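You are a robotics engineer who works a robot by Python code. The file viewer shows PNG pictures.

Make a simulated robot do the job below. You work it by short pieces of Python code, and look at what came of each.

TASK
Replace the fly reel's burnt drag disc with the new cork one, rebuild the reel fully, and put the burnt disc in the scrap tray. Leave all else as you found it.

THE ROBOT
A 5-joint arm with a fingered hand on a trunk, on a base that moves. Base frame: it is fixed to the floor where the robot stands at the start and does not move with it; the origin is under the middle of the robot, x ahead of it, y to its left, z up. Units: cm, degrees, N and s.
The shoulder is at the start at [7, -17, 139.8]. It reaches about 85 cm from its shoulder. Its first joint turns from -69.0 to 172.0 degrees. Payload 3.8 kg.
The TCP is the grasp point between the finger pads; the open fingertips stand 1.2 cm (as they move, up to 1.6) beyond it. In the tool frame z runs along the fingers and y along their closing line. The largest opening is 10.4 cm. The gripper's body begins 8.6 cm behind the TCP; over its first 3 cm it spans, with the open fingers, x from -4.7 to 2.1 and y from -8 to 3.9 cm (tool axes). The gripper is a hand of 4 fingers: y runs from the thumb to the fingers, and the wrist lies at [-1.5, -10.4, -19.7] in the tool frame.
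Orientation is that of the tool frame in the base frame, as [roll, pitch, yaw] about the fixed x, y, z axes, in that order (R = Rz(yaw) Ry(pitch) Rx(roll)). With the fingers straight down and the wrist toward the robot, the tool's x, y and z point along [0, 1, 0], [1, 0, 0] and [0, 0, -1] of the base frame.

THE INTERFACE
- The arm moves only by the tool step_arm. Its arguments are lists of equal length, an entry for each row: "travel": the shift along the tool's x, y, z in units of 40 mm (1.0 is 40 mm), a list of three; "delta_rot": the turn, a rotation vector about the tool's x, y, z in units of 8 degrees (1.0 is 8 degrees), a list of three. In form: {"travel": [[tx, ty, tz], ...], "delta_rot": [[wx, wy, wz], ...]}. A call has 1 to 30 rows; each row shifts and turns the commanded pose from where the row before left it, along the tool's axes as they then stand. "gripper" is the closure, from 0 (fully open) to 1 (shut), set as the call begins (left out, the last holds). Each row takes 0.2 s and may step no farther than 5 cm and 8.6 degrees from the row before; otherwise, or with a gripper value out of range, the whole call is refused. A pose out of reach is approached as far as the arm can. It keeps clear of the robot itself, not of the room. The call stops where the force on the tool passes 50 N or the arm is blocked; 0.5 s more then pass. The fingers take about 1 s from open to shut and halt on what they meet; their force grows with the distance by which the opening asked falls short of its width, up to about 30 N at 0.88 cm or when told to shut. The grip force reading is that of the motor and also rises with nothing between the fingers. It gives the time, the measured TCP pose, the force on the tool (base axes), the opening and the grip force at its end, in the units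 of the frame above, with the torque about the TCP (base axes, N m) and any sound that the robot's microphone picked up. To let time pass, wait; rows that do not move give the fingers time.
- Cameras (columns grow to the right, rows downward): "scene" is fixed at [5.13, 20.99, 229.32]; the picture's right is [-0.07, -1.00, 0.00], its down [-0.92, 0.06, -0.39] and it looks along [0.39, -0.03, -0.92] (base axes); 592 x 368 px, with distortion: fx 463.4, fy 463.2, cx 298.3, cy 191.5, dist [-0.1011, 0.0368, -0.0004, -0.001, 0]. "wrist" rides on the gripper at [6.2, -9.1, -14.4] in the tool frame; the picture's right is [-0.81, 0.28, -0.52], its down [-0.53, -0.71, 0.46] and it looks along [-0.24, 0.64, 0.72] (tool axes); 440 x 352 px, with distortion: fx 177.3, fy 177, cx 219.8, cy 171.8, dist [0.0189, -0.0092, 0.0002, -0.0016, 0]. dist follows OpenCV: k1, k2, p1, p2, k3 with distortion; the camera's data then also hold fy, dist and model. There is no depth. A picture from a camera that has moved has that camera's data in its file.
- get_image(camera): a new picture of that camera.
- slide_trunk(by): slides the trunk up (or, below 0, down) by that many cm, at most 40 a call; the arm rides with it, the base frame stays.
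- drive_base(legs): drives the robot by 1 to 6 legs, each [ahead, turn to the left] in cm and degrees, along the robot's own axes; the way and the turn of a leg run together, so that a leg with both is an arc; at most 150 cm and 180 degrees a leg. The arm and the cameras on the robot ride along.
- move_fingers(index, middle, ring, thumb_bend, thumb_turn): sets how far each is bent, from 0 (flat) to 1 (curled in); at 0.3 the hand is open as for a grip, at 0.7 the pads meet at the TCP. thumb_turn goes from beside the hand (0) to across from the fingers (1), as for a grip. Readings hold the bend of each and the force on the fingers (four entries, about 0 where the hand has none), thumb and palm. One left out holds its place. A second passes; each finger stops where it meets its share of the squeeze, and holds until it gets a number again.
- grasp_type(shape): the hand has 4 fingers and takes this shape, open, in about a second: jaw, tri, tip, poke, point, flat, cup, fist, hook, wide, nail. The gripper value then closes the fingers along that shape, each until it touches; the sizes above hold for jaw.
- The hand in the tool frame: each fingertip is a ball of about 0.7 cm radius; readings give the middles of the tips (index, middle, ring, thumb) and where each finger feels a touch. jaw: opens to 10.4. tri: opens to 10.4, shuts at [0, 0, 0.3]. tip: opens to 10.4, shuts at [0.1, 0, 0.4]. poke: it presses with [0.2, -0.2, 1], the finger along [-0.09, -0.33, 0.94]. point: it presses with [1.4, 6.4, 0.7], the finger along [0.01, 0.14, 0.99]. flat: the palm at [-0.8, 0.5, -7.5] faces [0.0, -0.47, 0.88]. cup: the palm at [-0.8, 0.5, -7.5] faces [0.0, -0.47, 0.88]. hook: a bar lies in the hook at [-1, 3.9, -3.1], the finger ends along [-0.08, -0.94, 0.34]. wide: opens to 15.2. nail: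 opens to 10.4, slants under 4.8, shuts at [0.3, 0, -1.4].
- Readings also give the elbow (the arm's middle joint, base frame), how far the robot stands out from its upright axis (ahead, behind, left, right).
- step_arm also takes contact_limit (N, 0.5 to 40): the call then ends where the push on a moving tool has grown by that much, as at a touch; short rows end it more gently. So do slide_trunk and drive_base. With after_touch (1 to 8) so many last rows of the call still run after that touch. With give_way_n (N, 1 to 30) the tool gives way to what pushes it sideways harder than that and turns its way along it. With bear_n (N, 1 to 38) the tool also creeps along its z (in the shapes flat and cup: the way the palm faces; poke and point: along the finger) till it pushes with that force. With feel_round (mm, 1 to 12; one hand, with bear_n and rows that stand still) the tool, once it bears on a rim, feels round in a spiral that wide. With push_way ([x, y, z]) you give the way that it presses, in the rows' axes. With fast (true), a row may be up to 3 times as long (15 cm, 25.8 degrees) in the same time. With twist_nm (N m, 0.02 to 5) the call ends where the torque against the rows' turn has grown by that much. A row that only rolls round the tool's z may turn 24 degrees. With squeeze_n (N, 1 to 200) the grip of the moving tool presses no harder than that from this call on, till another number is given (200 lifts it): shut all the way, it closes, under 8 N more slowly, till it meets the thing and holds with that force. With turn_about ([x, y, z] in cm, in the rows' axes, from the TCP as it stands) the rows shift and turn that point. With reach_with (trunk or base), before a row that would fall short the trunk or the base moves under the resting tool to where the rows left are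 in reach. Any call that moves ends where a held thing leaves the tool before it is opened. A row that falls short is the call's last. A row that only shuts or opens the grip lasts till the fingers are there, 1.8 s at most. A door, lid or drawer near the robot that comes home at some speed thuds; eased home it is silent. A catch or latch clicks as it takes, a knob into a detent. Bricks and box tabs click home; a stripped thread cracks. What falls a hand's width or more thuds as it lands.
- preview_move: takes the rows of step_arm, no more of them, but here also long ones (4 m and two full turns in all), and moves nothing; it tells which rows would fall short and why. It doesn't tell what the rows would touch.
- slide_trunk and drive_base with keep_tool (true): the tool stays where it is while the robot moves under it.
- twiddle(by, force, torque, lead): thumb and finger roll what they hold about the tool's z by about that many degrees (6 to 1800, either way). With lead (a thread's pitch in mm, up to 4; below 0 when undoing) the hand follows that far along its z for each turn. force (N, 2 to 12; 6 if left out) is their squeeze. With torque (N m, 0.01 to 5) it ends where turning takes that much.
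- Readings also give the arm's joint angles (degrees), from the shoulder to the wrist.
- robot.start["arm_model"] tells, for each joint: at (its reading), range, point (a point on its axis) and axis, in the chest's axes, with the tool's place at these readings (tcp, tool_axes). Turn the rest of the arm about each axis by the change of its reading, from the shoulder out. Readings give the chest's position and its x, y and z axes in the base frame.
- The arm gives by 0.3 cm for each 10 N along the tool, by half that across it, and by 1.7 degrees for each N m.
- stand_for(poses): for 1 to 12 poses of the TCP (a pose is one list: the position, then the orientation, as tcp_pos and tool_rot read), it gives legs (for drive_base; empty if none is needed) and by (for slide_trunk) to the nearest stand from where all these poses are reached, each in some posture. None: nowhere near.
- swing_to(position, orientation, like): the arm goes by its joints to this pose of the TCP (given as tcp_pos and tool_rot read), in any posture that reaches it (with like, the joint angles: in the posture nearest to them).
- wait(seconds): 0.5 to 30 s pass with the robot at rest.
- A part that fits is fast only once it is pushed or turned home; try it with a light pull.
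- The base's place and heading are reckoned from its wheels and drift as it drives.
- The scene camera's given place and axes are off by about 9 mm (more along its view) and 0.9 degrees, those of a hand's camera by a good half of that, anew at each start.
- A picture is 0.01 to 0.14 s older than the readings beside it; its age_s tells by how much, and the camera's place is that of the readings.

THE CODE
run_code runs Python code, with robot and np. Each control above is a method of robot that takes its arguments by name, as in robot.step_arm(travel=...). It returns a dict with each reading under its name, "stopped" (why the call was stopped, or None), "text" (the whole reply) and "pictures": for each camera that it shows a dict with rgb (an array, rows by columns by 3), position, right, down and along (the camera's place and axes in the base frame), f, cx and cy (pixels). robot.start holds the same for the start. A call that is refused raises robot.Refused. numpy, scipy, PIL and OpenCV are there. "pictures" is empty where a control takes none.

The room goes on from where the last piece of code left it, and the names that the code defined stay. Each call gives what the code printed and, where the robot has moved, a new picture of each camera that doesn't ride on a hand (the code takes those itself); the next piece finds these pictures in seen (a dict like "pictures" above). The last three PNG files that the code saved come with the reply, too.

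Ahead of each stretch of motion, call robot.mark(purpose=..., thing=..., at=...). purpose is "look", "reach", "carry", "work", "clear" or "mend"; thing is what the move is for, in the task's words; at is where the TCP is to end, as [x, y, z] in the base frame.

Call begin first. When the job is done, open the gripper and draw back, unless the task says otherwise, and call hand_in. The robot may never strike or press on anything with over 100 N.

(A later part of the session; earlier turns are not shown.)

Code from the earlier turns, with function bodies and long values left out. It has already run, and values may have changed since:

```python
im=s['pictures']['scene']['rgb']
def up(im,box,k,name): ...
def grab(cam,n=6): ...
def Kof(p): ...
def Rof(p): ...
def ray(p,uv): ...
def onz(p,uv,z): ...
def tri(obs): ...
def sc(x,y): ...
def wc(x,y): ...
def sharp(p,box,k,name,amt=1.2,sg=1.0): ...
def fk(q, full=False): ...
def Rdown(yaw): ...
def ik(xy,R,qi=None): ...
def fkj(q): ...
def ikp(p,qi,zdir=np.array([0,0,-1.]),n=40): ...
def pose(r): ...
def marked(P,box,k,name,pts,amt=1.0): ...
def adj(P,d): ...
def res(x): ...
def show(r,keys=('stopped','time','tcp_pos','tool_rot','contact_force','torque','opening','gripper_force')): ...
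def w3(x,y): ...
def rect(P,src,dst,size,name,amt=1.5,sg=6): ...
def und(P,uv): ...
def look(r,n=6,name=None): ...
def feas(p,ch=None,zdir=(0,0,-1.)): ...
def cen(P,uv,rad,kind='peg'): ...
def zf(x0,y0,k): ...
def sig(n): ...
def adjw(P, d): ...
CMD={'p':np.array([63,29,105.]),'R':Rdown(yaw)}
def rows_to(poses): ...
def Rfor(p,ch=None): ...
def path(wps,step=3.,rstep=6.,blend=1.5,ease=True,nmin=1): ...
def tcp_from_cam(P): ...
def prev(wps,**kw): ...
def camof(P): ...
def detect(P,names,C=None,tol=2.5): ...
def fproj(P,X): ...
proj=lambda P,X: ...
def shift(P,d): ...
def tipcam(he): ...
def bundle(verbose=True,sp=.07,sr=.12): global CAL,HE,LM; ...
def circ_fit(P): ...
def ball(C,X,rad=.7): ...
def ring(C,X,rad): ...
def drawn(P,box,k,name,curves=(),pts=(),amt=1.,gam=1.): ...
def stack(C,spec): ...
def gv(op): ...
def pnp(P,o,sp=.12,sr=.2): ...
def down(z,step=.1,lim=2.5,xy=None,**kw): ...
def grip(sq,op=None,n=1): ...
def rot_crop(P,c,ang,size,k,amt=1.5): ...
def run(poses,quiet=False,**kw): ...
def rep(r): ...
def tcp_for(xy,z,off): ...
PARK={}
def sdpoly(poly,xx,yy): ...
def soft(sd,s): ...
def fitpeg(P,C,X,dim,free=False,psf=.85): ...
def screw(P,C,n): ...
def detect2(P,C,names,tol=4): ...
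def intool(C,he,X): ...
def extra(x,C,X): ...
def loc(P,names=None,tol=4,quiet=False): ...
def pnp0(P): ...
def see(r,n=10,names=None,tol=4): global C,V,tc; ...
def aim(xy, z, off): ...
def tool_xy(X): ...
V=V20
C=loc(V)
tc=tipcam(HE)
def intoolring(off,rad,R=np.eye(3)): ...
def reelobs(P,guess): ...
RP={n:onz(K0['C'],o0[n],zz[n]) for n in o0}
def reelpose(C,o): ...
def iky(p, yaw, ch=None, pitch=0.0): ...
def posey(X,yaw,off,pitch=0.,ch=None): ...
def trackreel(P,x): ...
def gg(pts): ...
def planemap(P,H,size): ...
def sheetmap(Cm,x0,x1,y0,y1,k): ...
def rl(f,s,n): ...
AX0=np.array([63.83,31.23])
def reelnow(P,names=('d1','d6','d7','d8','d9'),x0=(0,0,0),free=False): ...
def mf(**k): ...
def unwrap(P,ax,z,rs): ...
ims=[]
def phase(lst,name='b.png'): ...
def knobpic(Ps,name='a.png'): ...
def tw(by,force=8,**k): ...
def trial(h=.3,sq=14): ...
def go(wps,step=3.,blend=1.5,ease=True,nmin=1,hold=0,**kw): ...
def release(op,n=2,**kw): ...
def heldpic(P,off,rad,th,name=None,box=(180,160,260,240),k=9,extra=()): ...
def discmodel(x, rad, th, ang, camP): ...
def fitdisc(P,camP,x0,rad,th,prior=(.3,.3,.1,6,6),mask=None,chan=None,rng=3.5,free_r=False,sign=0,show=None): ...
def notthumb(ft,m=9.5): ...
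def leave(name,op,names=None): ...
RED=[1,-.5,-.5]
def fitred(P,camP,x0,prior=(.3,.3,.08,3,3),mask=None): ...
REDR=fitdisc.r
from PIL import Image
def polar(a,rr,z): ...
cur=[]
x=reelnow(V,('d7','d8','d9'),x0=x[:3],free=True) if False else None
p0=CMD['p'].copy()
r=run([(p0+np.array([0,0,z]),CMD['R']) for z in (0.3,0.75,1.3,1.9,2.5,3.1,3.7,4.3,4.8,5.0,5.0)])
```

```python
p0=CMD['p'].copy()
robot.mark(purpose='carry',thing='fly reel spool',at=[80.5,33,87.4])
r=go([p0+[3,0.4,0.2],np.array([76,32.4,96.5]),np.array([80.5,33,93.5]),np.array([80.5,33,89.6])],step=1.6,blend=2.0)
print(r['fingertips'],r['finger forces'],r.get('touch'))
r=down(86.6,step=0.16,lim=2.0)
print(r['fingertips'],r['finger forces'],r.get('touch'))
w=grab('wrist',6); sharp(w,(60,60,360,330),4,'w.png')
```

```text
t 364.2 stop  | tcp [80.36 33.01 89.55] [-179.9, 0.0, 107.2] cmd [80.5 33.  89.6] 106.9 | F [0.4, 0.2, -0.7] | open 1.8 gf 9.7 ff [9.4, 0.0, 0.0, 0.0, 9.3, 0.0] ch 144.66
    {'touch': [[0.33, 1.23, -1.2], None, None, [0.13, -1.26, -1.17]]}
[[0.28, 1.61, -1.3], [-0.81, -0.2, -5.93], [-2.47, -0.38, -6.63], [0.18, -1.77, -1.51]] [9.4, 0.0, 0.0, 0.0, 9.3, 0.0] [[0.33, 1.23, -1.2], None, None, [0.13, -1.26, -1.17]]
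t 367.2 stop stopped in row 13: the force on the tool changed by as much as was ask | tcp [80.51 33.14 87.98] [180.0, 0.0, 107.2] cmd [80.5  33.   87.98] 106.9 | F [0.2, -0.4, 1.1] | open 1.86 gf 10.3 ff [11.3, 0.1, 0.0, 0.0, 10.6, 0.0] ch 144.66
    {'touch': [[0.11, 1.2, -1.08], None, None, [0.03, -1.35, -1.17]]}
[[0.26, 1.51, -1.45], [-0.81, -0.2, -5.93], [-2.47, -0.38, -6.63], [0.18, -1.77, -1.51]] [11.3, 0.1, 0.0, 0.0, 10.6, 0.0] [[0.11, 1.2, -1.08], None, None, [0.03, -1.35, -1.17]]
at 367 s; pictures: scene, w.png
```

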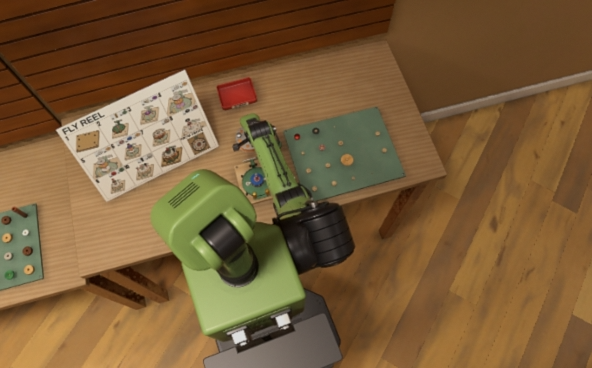

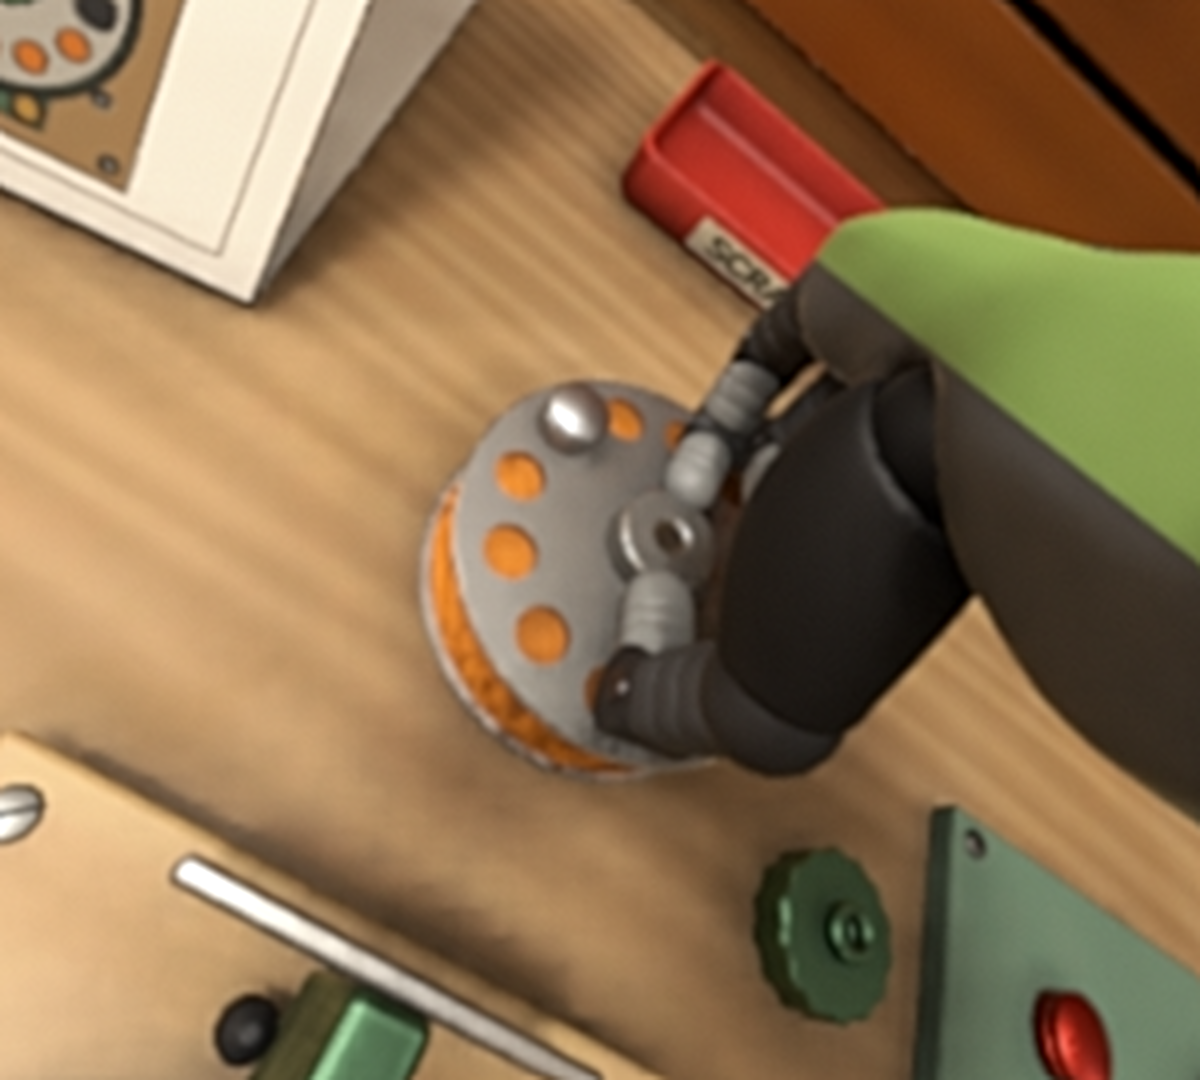

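```python
r=robot.wait(seconds=0.5); print(r['mean force'],r['tcp_pos'],r['torque'])
V=grab('wrist',8)
try:
    see(r,8)
except Exception as e: print('see',e)
print(type(tc), tc.keys() if isinstance(tc,dict) else None)
cur=[proj(tc,intoolring(np.array([0.3,-0.05,z]),rad)) for z,rad in ((-0.6,4.7),(1.2,4.7),(1.9,4.7),(-1.35,1.26))]
drawn(V,(150,140,260,270),8,'w.png',curves=cur)
```

```text
[0.26, 0.27, 0.23] [80.51, 33.14, 87.98] [0.0, 0.01, 0.02]
   pnp ['sBL'] rms 0.01 tcp [80.47 33.07 87.94] act-cmd [-0.03  0.07 -0.04] rot [179.94, 0.05, 107.2]
<class 'dict'> dict_keys(['position', 'right', 'down', 'along', 'f', 'cx', 'cy', 'fy', 'dist', 'model', 'age_s', 'rgb', 'rgbf', 'r', 'tcp', 'R'])
Traceback (most recent call last):
  File "code124", line 7, in <module>
    cur=[proj(tc,intoolring(np.array([0.3,-0.05,z]),rad)) for z,rad in ((-0.6,4.7),(1.2,4.7),(1.9,4.7),(-1.35,1.26))]
         ~~~~^^^^^^^^^^^^^^^^^^^^^^^^^^^^^^^^^^^^^^^^^^^^
  File "code18", line 4, in <lambda>
    proj=lambda P,X:fproj(P,np.array(X,float))
                    ~~~~~^^^^^^^^^^^^^^^^^^^^^
  File "code18", line 2, in fproj
    c=(np.atleast_2d(X)-P['position'])@Rof(P).T;x=c[:,0]/c[:,2];y=c[:,1]/c[:,2];k1,k2,p1,p2,k3=P['dist'];r2=x*x+y*y;g=1+k1*r2+k2*r2*r2
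       ~~~~~~~~~~~~~~~~^~~~~~~~~~~~~~
ValueError: operands could not be broadcast together with shapes (48,2) (3,)
at 368 s; pictures: scene
```

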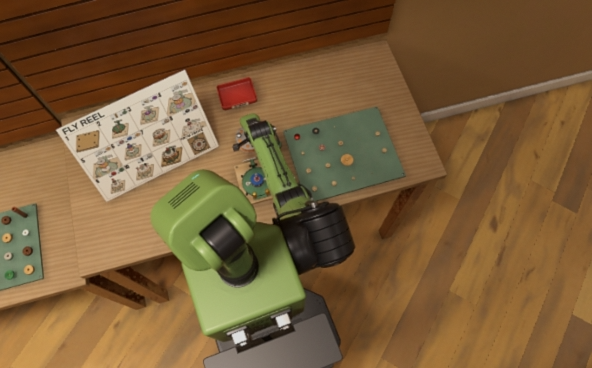

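```python
cur=[intoolring(np.array([0.3,-0.05,z]),rad) for z,rad in ((-0.6,4.7),(1.2,4.7),(1.9,4.7),(-1.35,1.26))]
drawn(V,(150,140,260,270),8,'w.png',curves=cur)
```

```text
at 368 s; pictures: w.png
```

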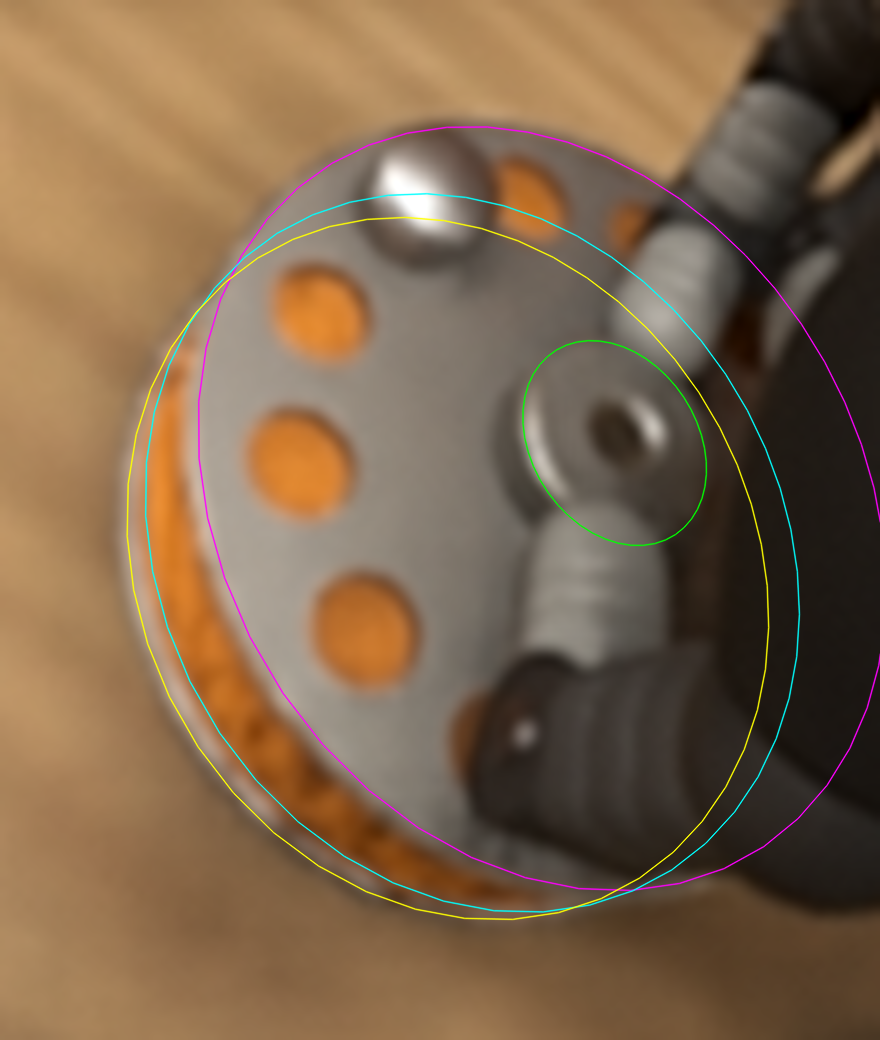

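```python
PARK['spool']={'p':CMD['p'].copy(),'V':V}
p0=CMD['p'].copy()
robot.mark(purpose='clear',thing='fly reel spool',at=list(p0+[0,0,4]))
r=release(3.2,n=3)
PARK['spool']['V2']=grab('wrist',8)
t=tcp_for(np.array([63.8,31.2]),94.2,np.array([0.4,0.0]))
robot.mark(purpose='reach',thing='fly reel lower bearing',at=list(t))
r=go([p0+[0,0,1.5],p0+[0,0,5.0],np.array([73,32,96.5]),np.r_[t[:2],96.5],t],step=2.5,blend=1.5,gripper=gv(3.2))
see(r,10)
sharp(V,(130,130,270,290),7,'w.png')
```

```text
t 372.5 stop  | tcp [64.12 30.78 94.23] [180.0, 0.0, 111.8] cmd [63.95 30.83 94.2 ] 111.7 | F [0.1, -0.5, 0.5] | open 3.21 gf 0.0 ff [0.0, 0.1, 0.1, 0.0, 0.0, 0.1] ch 144.66
   pnp ['p3', 'p5', 'p8', 'p9', 'ps', 'sBL', 'sFL', 'sFR'] rms 0.05 tcp [64.05 30.81 94.28] act-cmd [ 0.1  -0.02  0.08] rot [179.82, -0.09, 111.7]
at 373 s; pictures: scene, w.png
```

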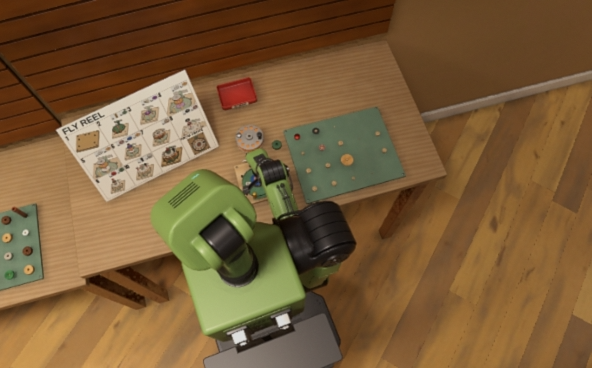

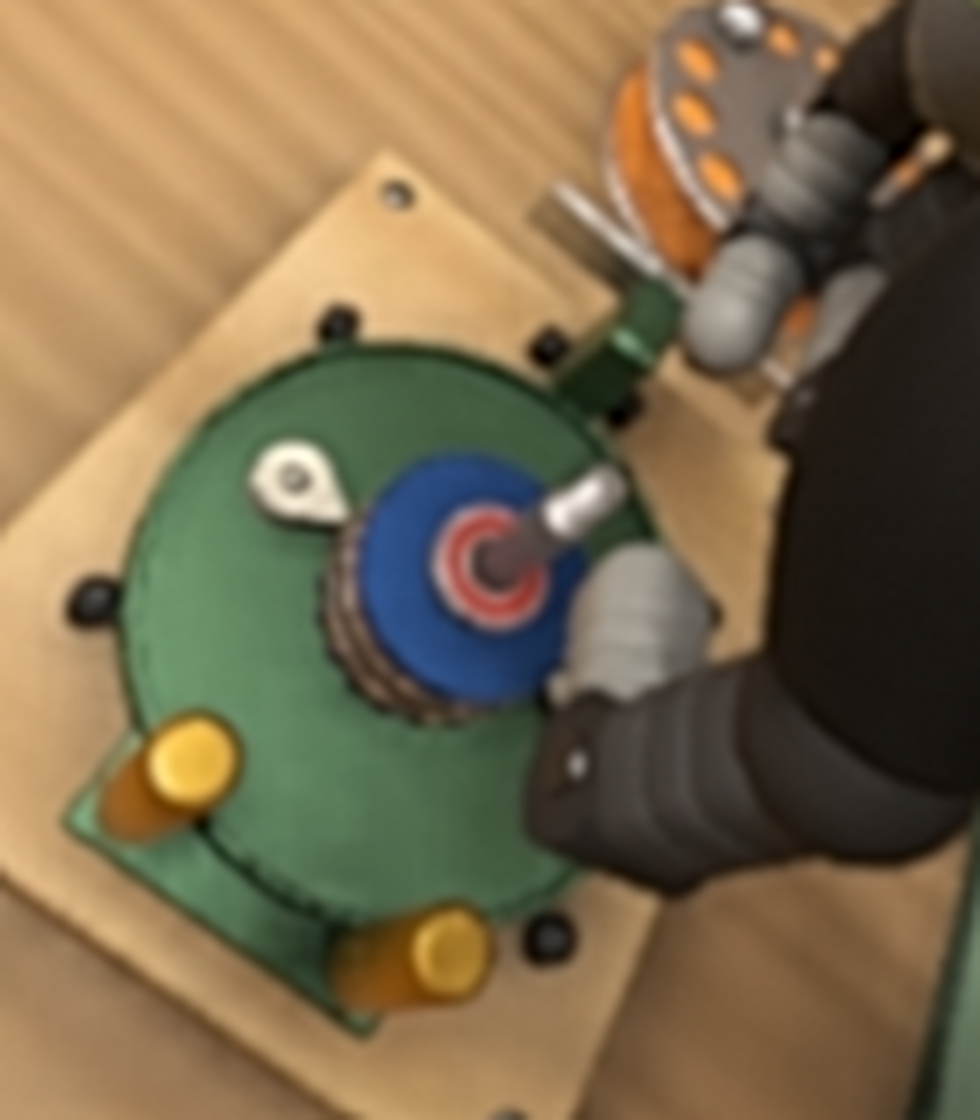

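```python
V=grab('wrist',30); V['cmd']=CMD['p'].copy()
sharp(V,(165,185,225,245),18,'w.png',amt=1.6,sg=1.0)
ax=np.array([63.8,31.2])
for z in (90.0,90.3,90.6,90.9):
    print(z, onz(C,(130+492/7,130+565/7),z), onz(C,(130+478/7,130+578/7),z))
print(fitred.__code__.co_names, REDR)
VST=dict(V=V,C=C)
```

```text
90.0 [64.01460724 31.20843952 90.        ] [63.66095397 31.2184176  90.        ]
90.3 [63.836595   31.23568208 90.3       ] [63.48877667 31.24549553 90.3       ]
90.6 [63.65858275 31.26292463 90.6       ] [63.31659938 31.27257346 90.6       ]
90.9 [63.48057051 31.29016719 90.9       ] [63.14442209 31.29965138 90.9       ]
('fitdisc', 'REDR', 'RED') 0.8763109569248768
at 373 s; pictures: w.png
```

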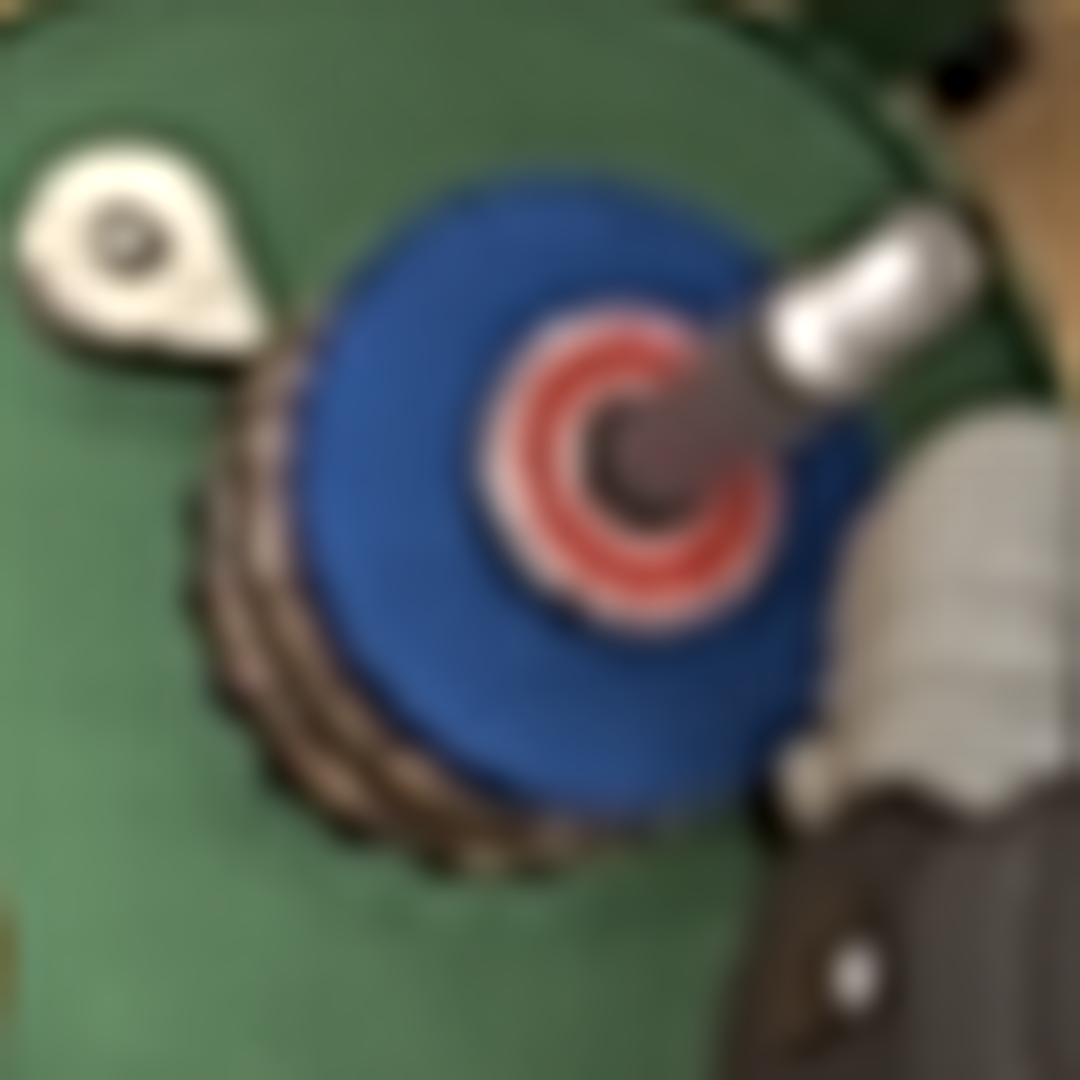

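```python
o=fitred(V,C,np.array([63.8,31.22,90.35])); print(o)
BLUE=np.array([-1.0,-0.3,1.3])
print(RED)
def maskpx(uv):
    uv=np.atleast_2d(uv); return ~((uv[:,0]>207)&(uv[:,1]>197))
f=notthumb; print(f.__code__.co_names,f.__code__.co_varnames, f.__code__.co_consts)
```

```text
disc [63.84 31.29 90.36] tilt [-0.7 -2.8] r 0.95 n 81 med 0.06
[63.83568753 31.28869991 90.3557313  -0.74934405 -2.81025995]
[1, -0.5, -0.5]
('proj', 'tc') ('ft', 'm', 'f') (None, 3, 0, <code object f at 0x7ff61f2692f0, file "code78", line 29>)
at 373 s; pictures: none, as the robot has not moved
```

```python
def mk(uv):
    uv=np.atleast_2d(uv); return ~((uv[:,0]>206))
import dis
m=notthumb(r['fingertips'])
try:
    ob=fitdisc(V,C,np.array([63.83,31.25,89.8]),2.2,0.0,prior=(0.05,0.05,0.4,1,1),chan=[-1,-0.3,1.3],sign=1,free_r=True,mask=m)
    print(ob)
except Exception as e:
    import traceback; traceback.print_exc()
ax=np.array([63.83,31.25])
cur=[ring(C,np.r_[ax,z],rad) for z,rad in ((90.35,1.1),(89.8,2.2),(89.3,2.2),(88.8,2.2),(88.3,2.2))]
drawn(V,(165,185,225,245),18,'w.png',curves=cur,amt=1.5)
```

```text
disc [63.83 31.34 88.35] tilt [-0.1 -0.1] r 2.15 n 42 med 0.11
[63.83036422 31.33684094 88.3502584  -0.09671252 -0.11904237]
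at 373 s; pictures: w.png
```

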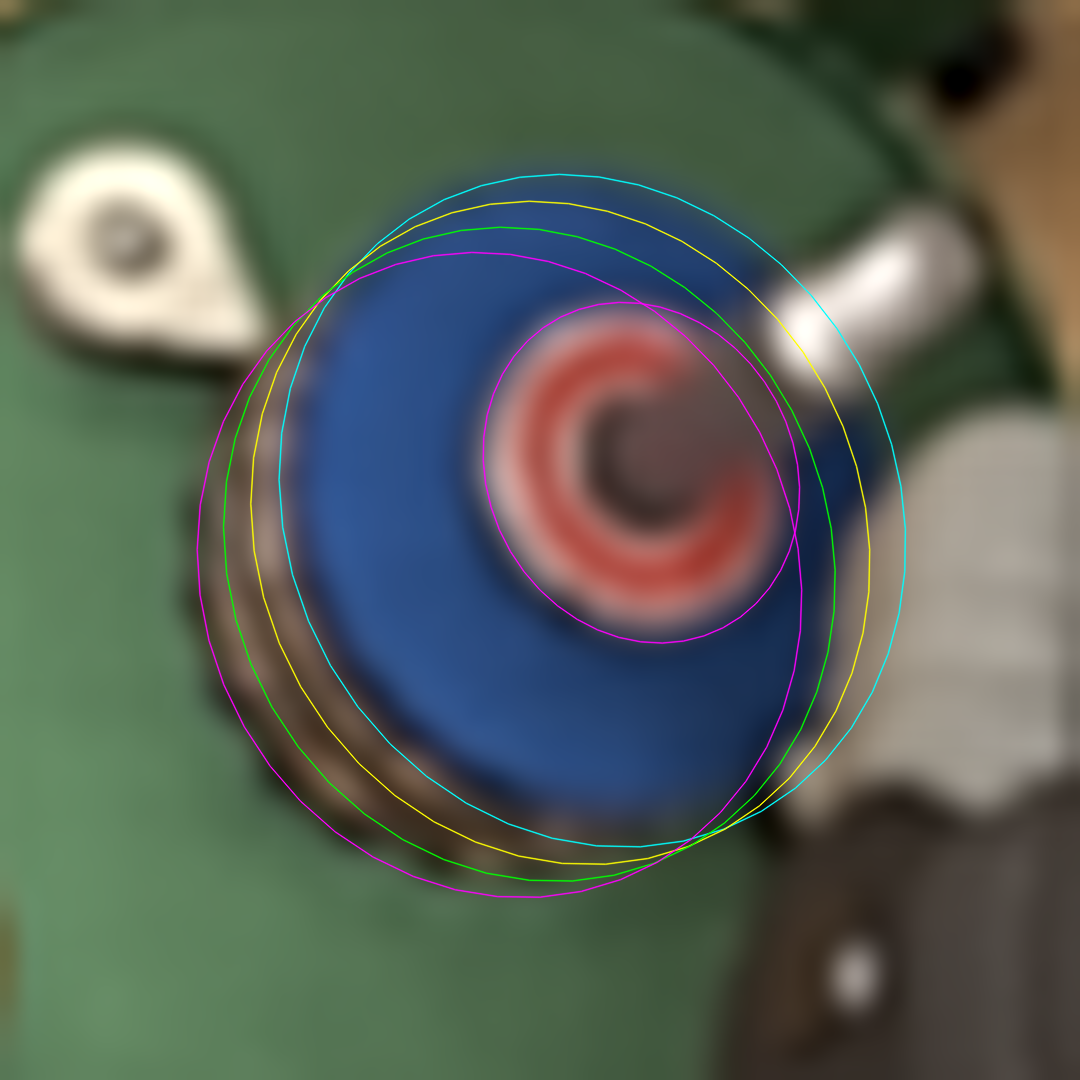

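```python
for z0 in (89.6,89.9,90.2):
    ob=fitdisc(V,C,np.array([63.8,31.27,z0]),2.1,0.0,prior=(0.3,0.3,0.01,1,1),chan=[-1,-0.3,1.3],sign=-1,free_r=True,mask=m)
def frame_now(V,C,x0=(0,0,0)):
    out={}
    for k in ('brL','brR'):
        X=RP[k].copy()
        o=fitdisc(V,C,X,0.6,0.0,prior=(0.5,0.5,0.005,0.5,0.5),chan=[0.5,0.7,-0.3],sign=-1,free_r=True)
        out[k]=o[:3]
    a=RP['brL'][:2]-RP['brR'][:2]; b=out['brL'][:2]-out['brR'][:2]
    th=np.arctan2(b[1],b[0])-np.arctan2(a[1],a[0])
    Rz=np.array([[np.cos(th),-np.sin(th)],[np.sin(th),np.cos(th)]])
    axn=(out['brL'][:2]+out['brR'][:2])/2+Rz@(np.array(AX0)[:2]-(RP['brL'][:2]+RP['brR'][:2])/2)
    print('frame axis',axn.round(2),'turn %.1f'%np.degrees(th),'dist',np.linalg.norm(a).round(2),np.linalg.norm(b).round(2))
    return axn,th,out
axn,th,out=frame_now(V,C)
cur=[ring(C,out[k],0.6) for k in out]+[ring(C,np.r_[axn,z],rad) for z,rad in ((87.9,5.2),(94.1,0.38),(92.5,0.42))]
drawn(V,(135,170,245,280),10,'w.png',curves=cur,amt=1.2)
```

```text
disc [63.98 31.31 89.6 ] tilt [ 0.8 -1.4] r 2.10 n 69 med 0.07
   disc [63.81 31.34 89.9 ] tilt [ 0.5 -1.3] r 2.07 n 68 med 0.07
   disc [63.63 31.36 90.2 ] tilt [ 0.5 -1.4] r 2.03 n 68 med 0.07
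   disc [58.27 32.28 91.1 ] tilt [-0.1 -0. ] r 0.49 n 90 med 0.07
   disc [59.12 28.14 91.1 ] tilt [-0.1 -0.1] r 0.49 n 90 med 0.07
frame axis [63.84 31.33] turn 0.1 dist 4.25 4.22
at 373 s; pictures: w.png
```

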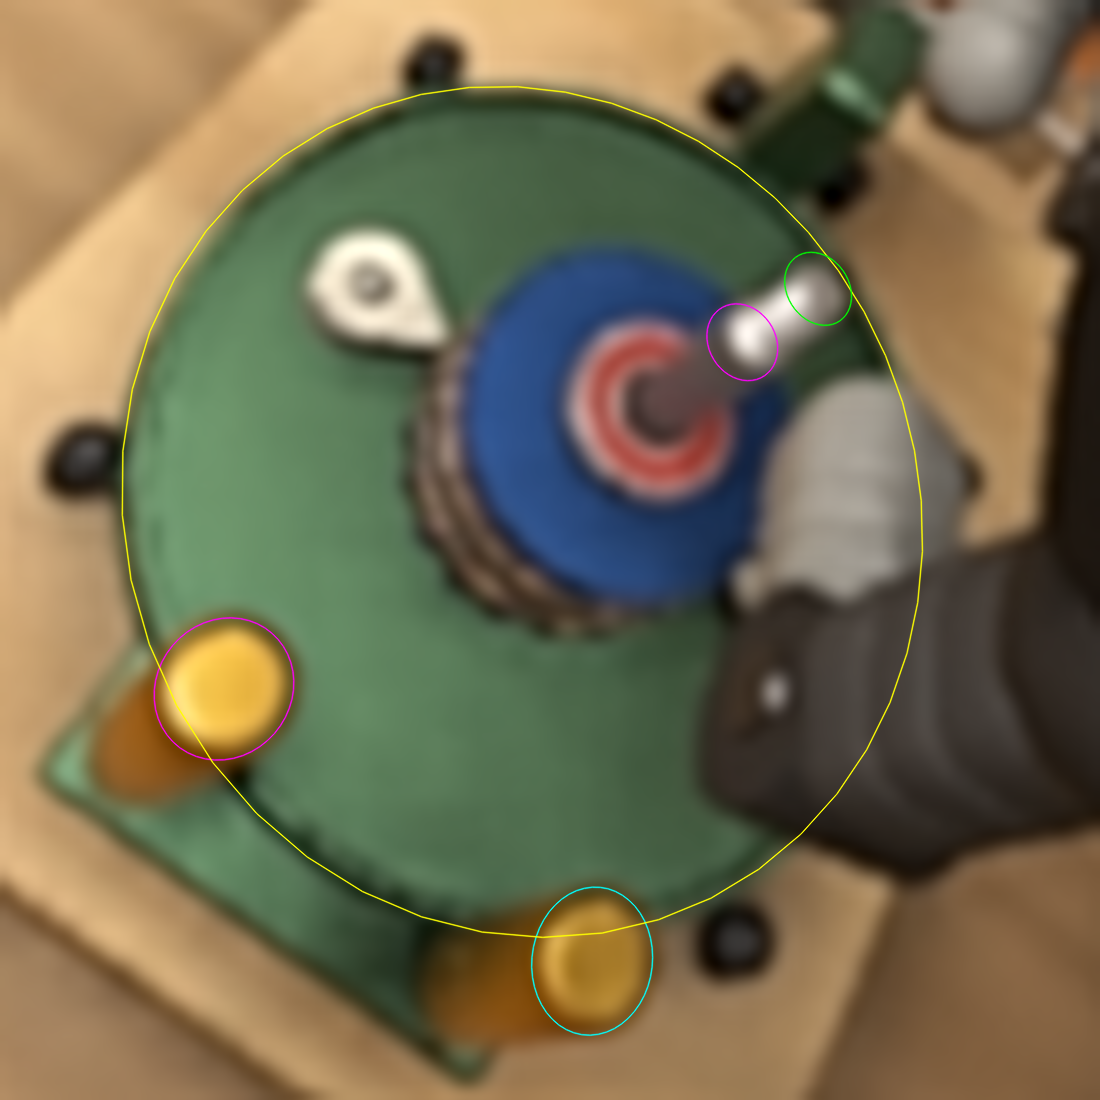

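```python
def toolray_x(uv,x):
    a=onz(tc,uv,0.0); o=np.array(tc['position']); d=a-o
    return o+d*(x-o[0])/d[0]
for x in (0.9,1.1,1.3):
    print(x,toolray_x((212.4,239.3),x).round(2))
for uv in ((205.3,246),(226,257),(207,232)):
    print(uv,[toolray_x(uv,x).round(2) for x in (1.1,-0.7)])
print(r['fingertips'])
for k in out: print(k,tool_xy(out[k]))
print(tool_xy(np.r_[axn,90]))
```

```text
0.9 [ 0.9  -4.87 -2.62]
1.1 [ 1.1  -5.04 -3.07]
1.3 [ 1.3  -5.22 -3.52]
(205.3, 246) [array([ 1.1 , -5.36, -2.26]), array([-0.7 , -3.91,  2.09])]
(226, 257) [array([ 1.1 , -6.42, -5.38]), array([-0.7 , -5.37, -2.2 ])]
(207, 232) [array([ 1.1 , -4.22, -1.72]), array([-0.7 , -2.35,  2.83])]
[[0.18, 2.24, -1.39], [-0.88, -0.5, -4.67], [-2.55, -0.6, -5.46], [0.24, -2.48, -1.42]]
brL [ 3.49 -4.84  3.17]
brR [-0.66 -5.57  3.16]
[ 0.56 -0.01  4.28]
at 373 s; pictures: none, as the robot has not moved
```

```python
for nm,uv in (('tip',(233.1,177.1)),('dip',(241.4,163.6)),('mid',(247.9,153.6)),('pip',(254,143))):
    print(nm,[toolray_x(uv,x).round(2) for x in (0.1,0.2,0.35)])
# stem
u=np.array([np.cos(np.radians(12.5)),np.sin(np.radians(12.5))]); n=np.array([-u[1],u[0]])
def st(s,t,z): return np.r_[axn+u*s+n*t,z]
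cur=[proj(C,np.array([st(s,.5,87.9),st(s,.5,zt),st(s,-.5,zt),st(s,-.5,87.9)])) for s,zt in ((5.2,90.2),)]
cur+=[proj(C,np.array([st(5.2,.5,90.2),st(7.3,.5,90.2),st(7.3,-.5,90.2),st(5.2,-.5,90.2)]))]
cur+=[proj(C,np.array([st(5.2,.5,90.7),st(7.3,.5,90.7),st(7.3,-.5,90.7),st(5.2,-.5,90.7),st(5.2,.5,90.7)]))]
drawn(V,(195,140,265,200),15,'w.png',curves=cur,gam=0.7)
```

```text
tip [array([ 0.1 ,  2.4 , -1.15]), array([ 0.2 ,  2.2 , -1.37]), array([ 0.35,  1.9 , -1.7 ])]
dip [array([ 0.1 ,  3.7 , -2.15]), array([ 0.2 ,  3.48, -2.35]), array([ 0.35,  3.15, -2.65])]
mid [array([ 0.1 ,  4.62, -2.97]), array([ 0.2 ,  4.38, -3.16]), array([ 0.35,  4.02, -3.44])]
pip [array([ 0.1 ,  5.74, -3.68]), array([ 0.2 ,  5.48, -3.86]), array([ 0.35,  5.09, -4.12])]
at 373 s; pictures: w.png
```

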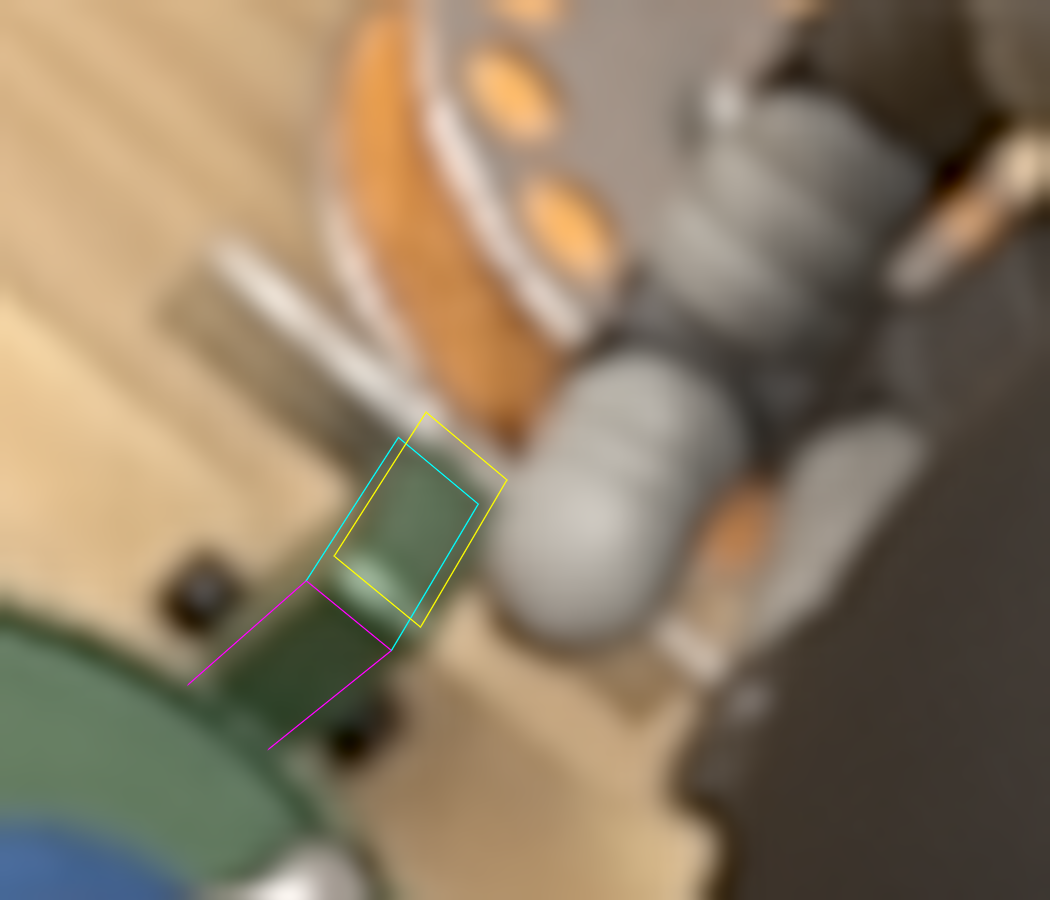

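```python
from scipy.spatial.transform import Rotation as Rot
OFFN=np.array([0.27,0.0,-0.8])
for yw in (111.5,107,105,103):
    o=posey(np.r_[axn,89.3],yw,OFFN)
    p,R=o[0],o[1]
    print(yw,np.round(p,2),Rot.from_matrix(R).as_euler('xyz',degrees=True).round(2),[ (k,(R.T@(out[k]-p)).round(2)) for k in out],'sp',(R.T@(np.r_[axn,91.5]-p)).round(2),(R.T@(np.r_[axn,94.1]-p)).round(2),'stem',(R.T@(st(5.25,0,90.6)-p)).round(2), len(o))
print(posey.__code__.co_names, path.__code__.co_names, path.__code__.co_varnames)
```

```text
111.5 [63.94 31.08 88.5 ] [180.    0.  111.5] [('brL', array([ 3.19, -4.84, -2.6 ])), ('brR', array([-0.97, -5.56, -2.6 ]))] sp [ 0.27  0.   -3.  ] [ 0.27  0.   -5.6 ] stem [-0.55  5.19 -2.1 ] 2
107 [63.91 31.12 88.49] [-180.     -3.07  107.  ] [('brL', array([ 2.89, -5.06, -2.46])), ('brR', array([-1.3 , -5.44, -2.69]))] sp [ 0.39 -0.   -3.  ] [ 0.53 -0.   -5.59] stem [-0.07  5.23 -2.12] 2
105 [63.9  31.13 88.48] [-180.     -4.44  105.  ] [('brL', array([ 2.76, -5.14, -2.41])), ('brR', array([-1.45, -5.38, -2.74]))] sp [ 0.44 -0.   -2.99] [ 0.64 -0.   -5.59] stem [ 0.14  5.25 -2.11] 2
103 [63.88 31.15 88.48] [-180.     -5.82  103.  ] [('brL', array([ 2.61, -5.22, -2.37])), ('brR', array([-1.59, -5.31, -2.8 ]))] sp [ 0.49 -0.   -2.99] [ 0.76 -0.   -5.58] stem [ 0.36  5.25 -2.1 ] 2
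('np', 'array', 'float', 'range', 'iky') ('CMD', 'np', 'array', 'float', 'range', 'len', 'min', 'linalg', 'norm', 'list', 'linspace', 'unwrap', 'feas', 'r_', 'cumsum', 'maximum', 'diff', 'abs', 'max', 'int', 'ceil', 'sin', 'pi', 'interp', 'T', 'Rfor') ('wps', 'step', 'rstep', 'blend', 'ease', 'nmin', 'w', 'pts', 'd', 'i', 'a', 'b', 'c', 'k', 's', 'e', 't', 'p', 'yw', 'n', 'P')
at 373 s; pictures: none, as the robot has not moved
```

```python
from scipy.optimize import brentq
def pitch_of(R): return Rot.from_matrix(R).as_euler('xyz',degrees=True)[1]
def yaw_of(R): return Rot.from_matrix(R).as_euler('xyz',degrees=True)[2]
def Rt(p,tilt):
    p=np.array(p,float); R0=Rfor(p)
    if abs(tilt)<1e-3: return R0
    y0=yaw_of(R0); y=y0+tilt/0.68
    R=posey(p,y,np.zeros(3))[1]; k=pitch_of(R)/(y-y0)
    for _ in range(2):
        y+= (tilt-pitch_of(R))/k; R=posey(p,y,np.zeros(3))[1]
    return R
def pose_at(X,off,tilt):
    X=np.array(X,float); p=X.copy()
    for _ in range(3):
        R=Rt(p,tilt); p=X-R@np.array(off,float)
    return p,R
def gop(wps,tilt,step=2.5,blend=1.5,hold=0,t0=None,span=(0,1),**kw):
    P=[q[0] for q in path(wps,step=step,blend=blend)]
    t0=pitch_of(CMD['R']) if t0 is None else t0
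    s=np.cumsum([np.linalg.norm(a-b) for a,b in zip(P,[CMD['p']]+P[:-1])]); s/=s[-1]
    s=np.clip((s-span[0])/(span[1]-span[0]),0,1)
    poses=[(p,Rt(p,t0+(tilt-t0)*u)) for p,u in zip(P,s)]
    poses+=[poses[-1]]*hold
    r=run(poses,**kw)
    if r['stopped'] and 'contact_limit' not in kw: raise RuntimeError(r['stopped'])
    return r
def line(p1,R1,zs=None,n=None,step=0.12,**kw):
    p0=CMD['p'].copy(); p1=np.array(p1,float)
    n=n or max(1,int(np.ceil(np.linalg.norm(p1-p0)/step)))
    return run([(p0+(p1-p0)*u,R1) for u in np.linspace(0,1,n+1)[1:]],**kw)
TILT=-4.6
print(type(path([CMD['p']+[0,0,-1.0]])[0]))
pT,RT=pose_at(np.r_[axn,90.7],[0.27,-0.08,-0.8],TILT); print(pT,yaw_of(RT),pitch_of(RT))
bias=np.array([0.0,0.0,0.05])
pT=pT-bias
robot.mark(purpose='reach',thing='fly reel drag stack',at=list(pT))
r=gop([np.r_[pT[:2]+[0.03,-0.1],92.6]],TILT,step=0.6,gripper=gv(4.5))
r=run([(np.r_[pT[:2],z],RT) for z in (92.1,91.6,91.15,90.7,90.3,90.0,pT[2])],contact_limit=2.5)
print(r['fingertips'],r['finger forces'],r.get('touch'))
see(r,24)
sharp(V,(150,120,280,280),7,'w.png')
```

```text
<class 'tuple'>
[63.97160411 31.15568985 89.88092314] 104.87632216321875 -4.599995468034027
t 373.8 stop  | tcp [64.03 31.06 92.65] [-180.0, -4.5, 105.0] cmd [64.   31.06 92.6 ] 105.0 | F [0.0, -0.6, -0.3] | open 4.42 gf 0.0 ff [0.1, 0.0, 0.1, 0.0, 0.1, 0.0] ch 144.66
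t 375.6 stop  | tcp [63.98 31.24 89.81] [179.9, -4.4, 105.1] cmd [63.97 31.16 89.83] 104.9 | F [0.0, -0.2, -0.4] | open 4.42 gf 0.1 ff [0.1, 0.1, 0.1, 0.1, 0.1, 0.0] ch 144.66
[[0.12, 3.04, -1.43], [-0.88, -0.5, -4.67], [-2.55, -0.6, -5.46], [0.11, -3.0, -1.56]] [0.1, 0.1, 0.1, 0.1, 0.1, 0.0] None
   pnp ['p8', 'p9', 'sBL', 'sFL', 'sFR'] rms 0.06 tcp [63.95 31.2  89.78] act-cmd [-0.02  0.04 -0.05] rot [179.69, -4.61, 105.09]
at 376 s; pictures: scene, w.png
```

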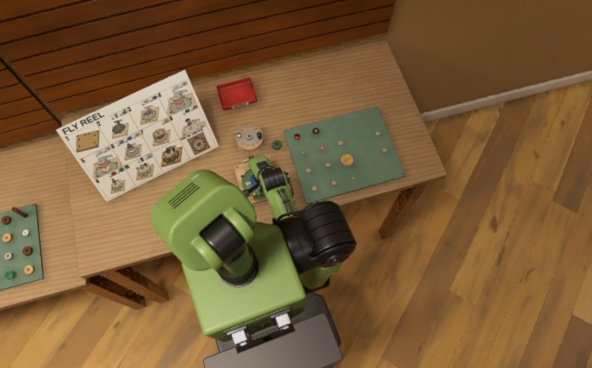

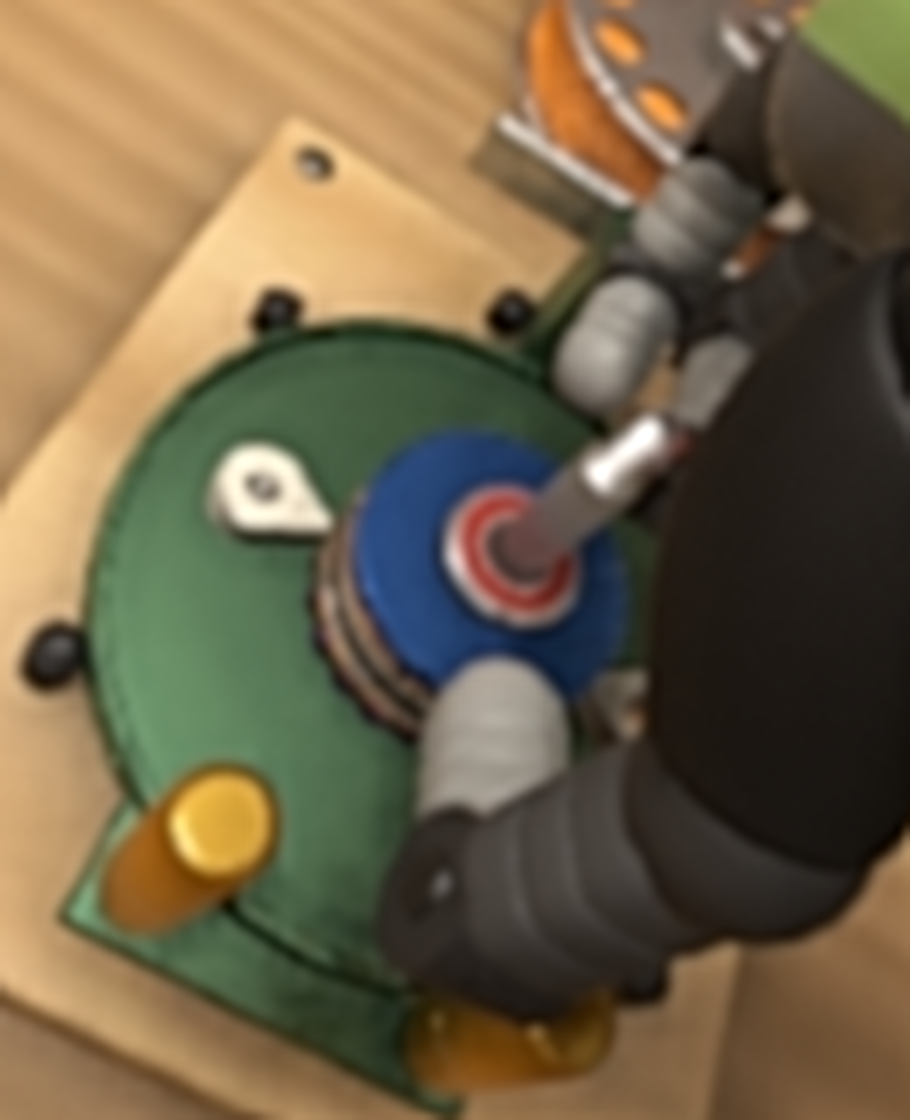

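```python
from scipy.ndimage import map_coordinates
V2,C2=V,C
m2=notthumb(r['fingertips'])
def rays_fit(V,C,m,zs,rad,chan,sign):
    return [fitdisc(V,C,np.array([63.83,31.3,z0]),rad,0.0,prior=(0.4,0.4,0.005,0.5,0.5),chan=chan,sign=sign,free_r=True,mask=m) for z0 in zs]
print('view1'); rays_fit(VST['V'],VST['C'],m,(89.6,90.0),2.07,[-1,-0.3,1.3],-1)
print('view2'); rays_fit(V2,C2,m2,(89.6,90.0),2.07,[-1,-0.3,1.3],-1)
print('view1'); rays_fit(VST['V'],VST['C'],m,(90.1,90.5),0.9,RED,-1)
print('view2'); rays_fit(V2,C2,m2,(90.1,90.5),0.9,RED,-1)
def unwrap(V,C,ax,rad,a0,a1,z0,z1,na=90,nz=120):
    A=np.radians(np.linspace(a0,a1,na)); Z=np.linspace(z1,z0,nz)
    X=np.array([[ax[0]+rad*np.cos(a),ax[1]+rad*np.sin(a),z] for z in Z for a in A])
    uv=proj(C,X); im=V['rgbf'] if 'rgbf' in V else V['rgb'].astype(float)
    return np.stack([map_coordinates(im[...,c],[uv[:,1],uv[:,0]],order=3) for c in range(3)],-1).reshape(nz,na,3),Z
d=np.array(C2['position'])[:2]-axn; print('cam dir',np.degrees(np.arctan2(d[1],d[0])),np.linalg.norm(d),C2['position'][2])
sharp(V2,(185,175,245,235),18,'w.png',amt=1.8)
```

```text
view1
   disc [63.98 31.31 89.6 ] tilt [ 0.1 -1.2] r 2.10 n 69 med 0.07
   disc [63.75 31.34 90.  ] tilt [ 0.1 -1.3] r 2.06 n 69 med 0.08
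view2
   disc [64.  31.3 89.6] tilt [-0.1 -1.8] r 2.13 n 60 med 0.08
   disc [63.72 31.36 90.  ] tilt [-0.2 -1.9] r 2.07 n 59 med 0.07
view1
   disc [63.99 31.27 90.1 ] tilt [-0.1 -0.2] r 0.97 n 81 med 0.08
   disc [63.75 31.3  90.5 ] tilt [-0.1 -0.2] r 0.95 n 81 med 0.06
view2
   disc [64.05 31.25 90.1 ] tilt [ 0.1 -0.1] r 0.95 n 80 med 0.08
   disc [63.76 31.31 90.5 ] tilt [ 0.1 -0.1] r 0.92 n 80 med 0.08
cam dir 168.51752780295118 10.35136413378177 104.08823184776766
at 376 s; pictures: w.png
```

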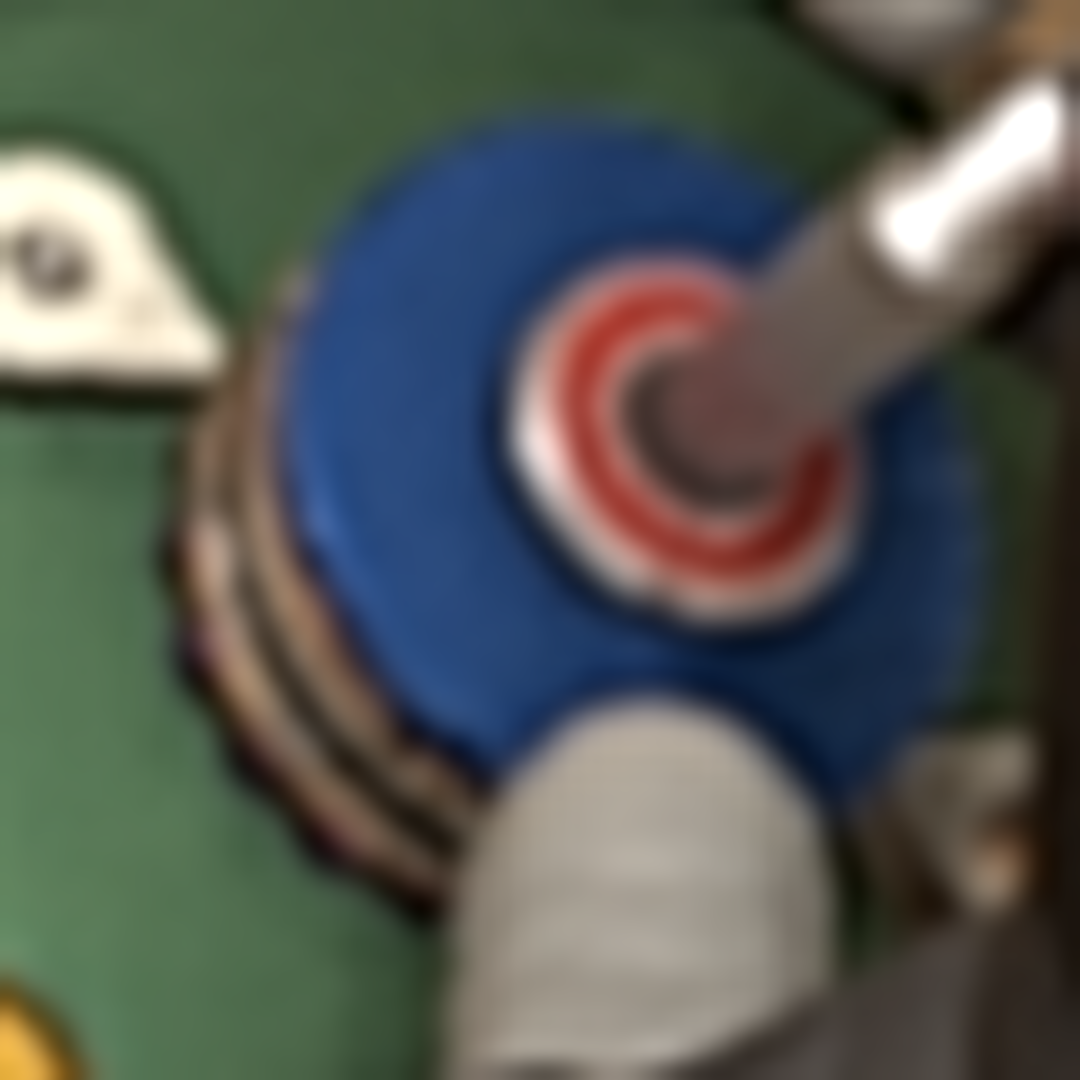

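```python
import matplotlib
ims=[]
for (Vx,Cx) in ((VST['V'],VST['C']),(V2,C2)):
    U,Z=unwrap(Vx,Cx,axn,2.1,120,185,87.5,90.3,na=130,nz=281)
    ims.append(U)
    prof=U[:,50:110].mean(1)
    print([ (round(z,1),tuple(prof[i].round().astype(int))) for i,z in enumerate(Z) if i%10==0])
im=np.concatenate(ims,1); im=np.clip(im/ (im.max())*255*1.15,0,255).astype(np.uint8)
I=Image.fromarray(im).resize((im.shape[1]*4,im.shape[0]*3),Image.BICUBIC)
from PIL import ImageDraw
D=ImageDraw.Draw(I)
for i,z in enumerate(Z):
    if i%20==10: D.line([(0,i*3),(25,i*3)],fill='yellow'); D.text((28,i*3-5),'%.1f'%z,fill='yellow'); D.line([(510,i*3),(530,i*3)],fill='yellow')
I.save('w.png')
```

```text
Traceback (most recent call last):
  File "code136", line 1, in <module>
    import matplotlib
ModuleNotFoundError: No module named 'matplotlib'
at 376 s; pictures: none, as the robot has not moved
```

```python
ims=[]
for (Vx,Cx) in ((VST['V'],VST['C']),(V2,C2)):
    U,Z=unwrap(Vx,Cx,axn,2.1,120,185,87.5,90.3,na=130,nz=281)
    ims.append(U)
    prof=U[:,50:110].mean(1)
    print(' | '.join('%.1f %d,%d,%d'%(z,*prof[i]) for i,z in enumerate(Z) if i%10==0))
im=np.concatenate(ims,1); im=np.clip(im/ (im.max())*255*1.15,0,255).astype(np.uint8)
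I=Image.fromarray(im).resize((im.shape[1]*4,im.shape[0]*3),Image.BICUBIC)
from PIL import ImageDraw
D=ImageDraw.Draw(I)
for i,z in enumerate(Z):
    if i%20==10: D.line([(0,i*3),(25,i*3)],fill='yellow'); D.text((28,i*3-5),'%.1f'%z,fill='yellow'); D.line([(510,i*3),(530,i*3)],fill='yellow')
I.save('w.png')
```

```text
90.3 52,80,132 | 90.2 53,77,125 | 90.1 54,73,116 | 90.0 56,69,105 | 89.9 60,67,95 | 89.8 68,68,87 | 89.7 78,72,83 | 89.6 89,78,82 | 89.5 98,84,82 | 89.4 104,88,81 | 89.3 105,87,77 | 89.2 102,84,72 | 89.1 98,80,67 | 89.0 95,78,65 | 88.9 96,79,65 | 88.8 99,82,68 | 88.7 101,85,71 | 88.6 101,85,71 | 88.5 97,83,68 | 88.4 89,78,63 | 88.3 81,74,58 | 88.2 75,72,55 | 88.1 71,73,56 | 88.0 71,79,60 | 87.9 73,86,65 | 87.8 77,94,71 | 87.7 80,102,77 | 87.6 83,108,81 | 87.5 84,112,83
90.3 44,75,127 | 90.2 47,77,127 | 90.1 50,76,124 | 90.0 51,72,115 | 89.9 53,66,100 | 89.8 60,62,85 | 89.7 73,66,76 | 89.6 89,75,75 | 89.5 104,85,76 | 89.4 111,91,78 | 89.3 109,91,76 | 89.2 100,84,70 | 89.1 89,75,62 | 89.0 85,71,59 | 88.9 91,77,63 | 88.8 104,88,73 | 88.7 114,96,80 | 88.6 117,96,80 | 88.5 110,89,73 | 88.4 96,77,63 | 88.3 79,63,51 | 88.2 64,54,43 | 88.1 56,53,41 | 88.0 56,60,47 | 87.9 60,71,55 | 87.8 66,82,63 | 87.7 70,91,68 | 87.6 73,97,72 | 87.5 75,102,74
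at 376 s; pictures: w.png
```

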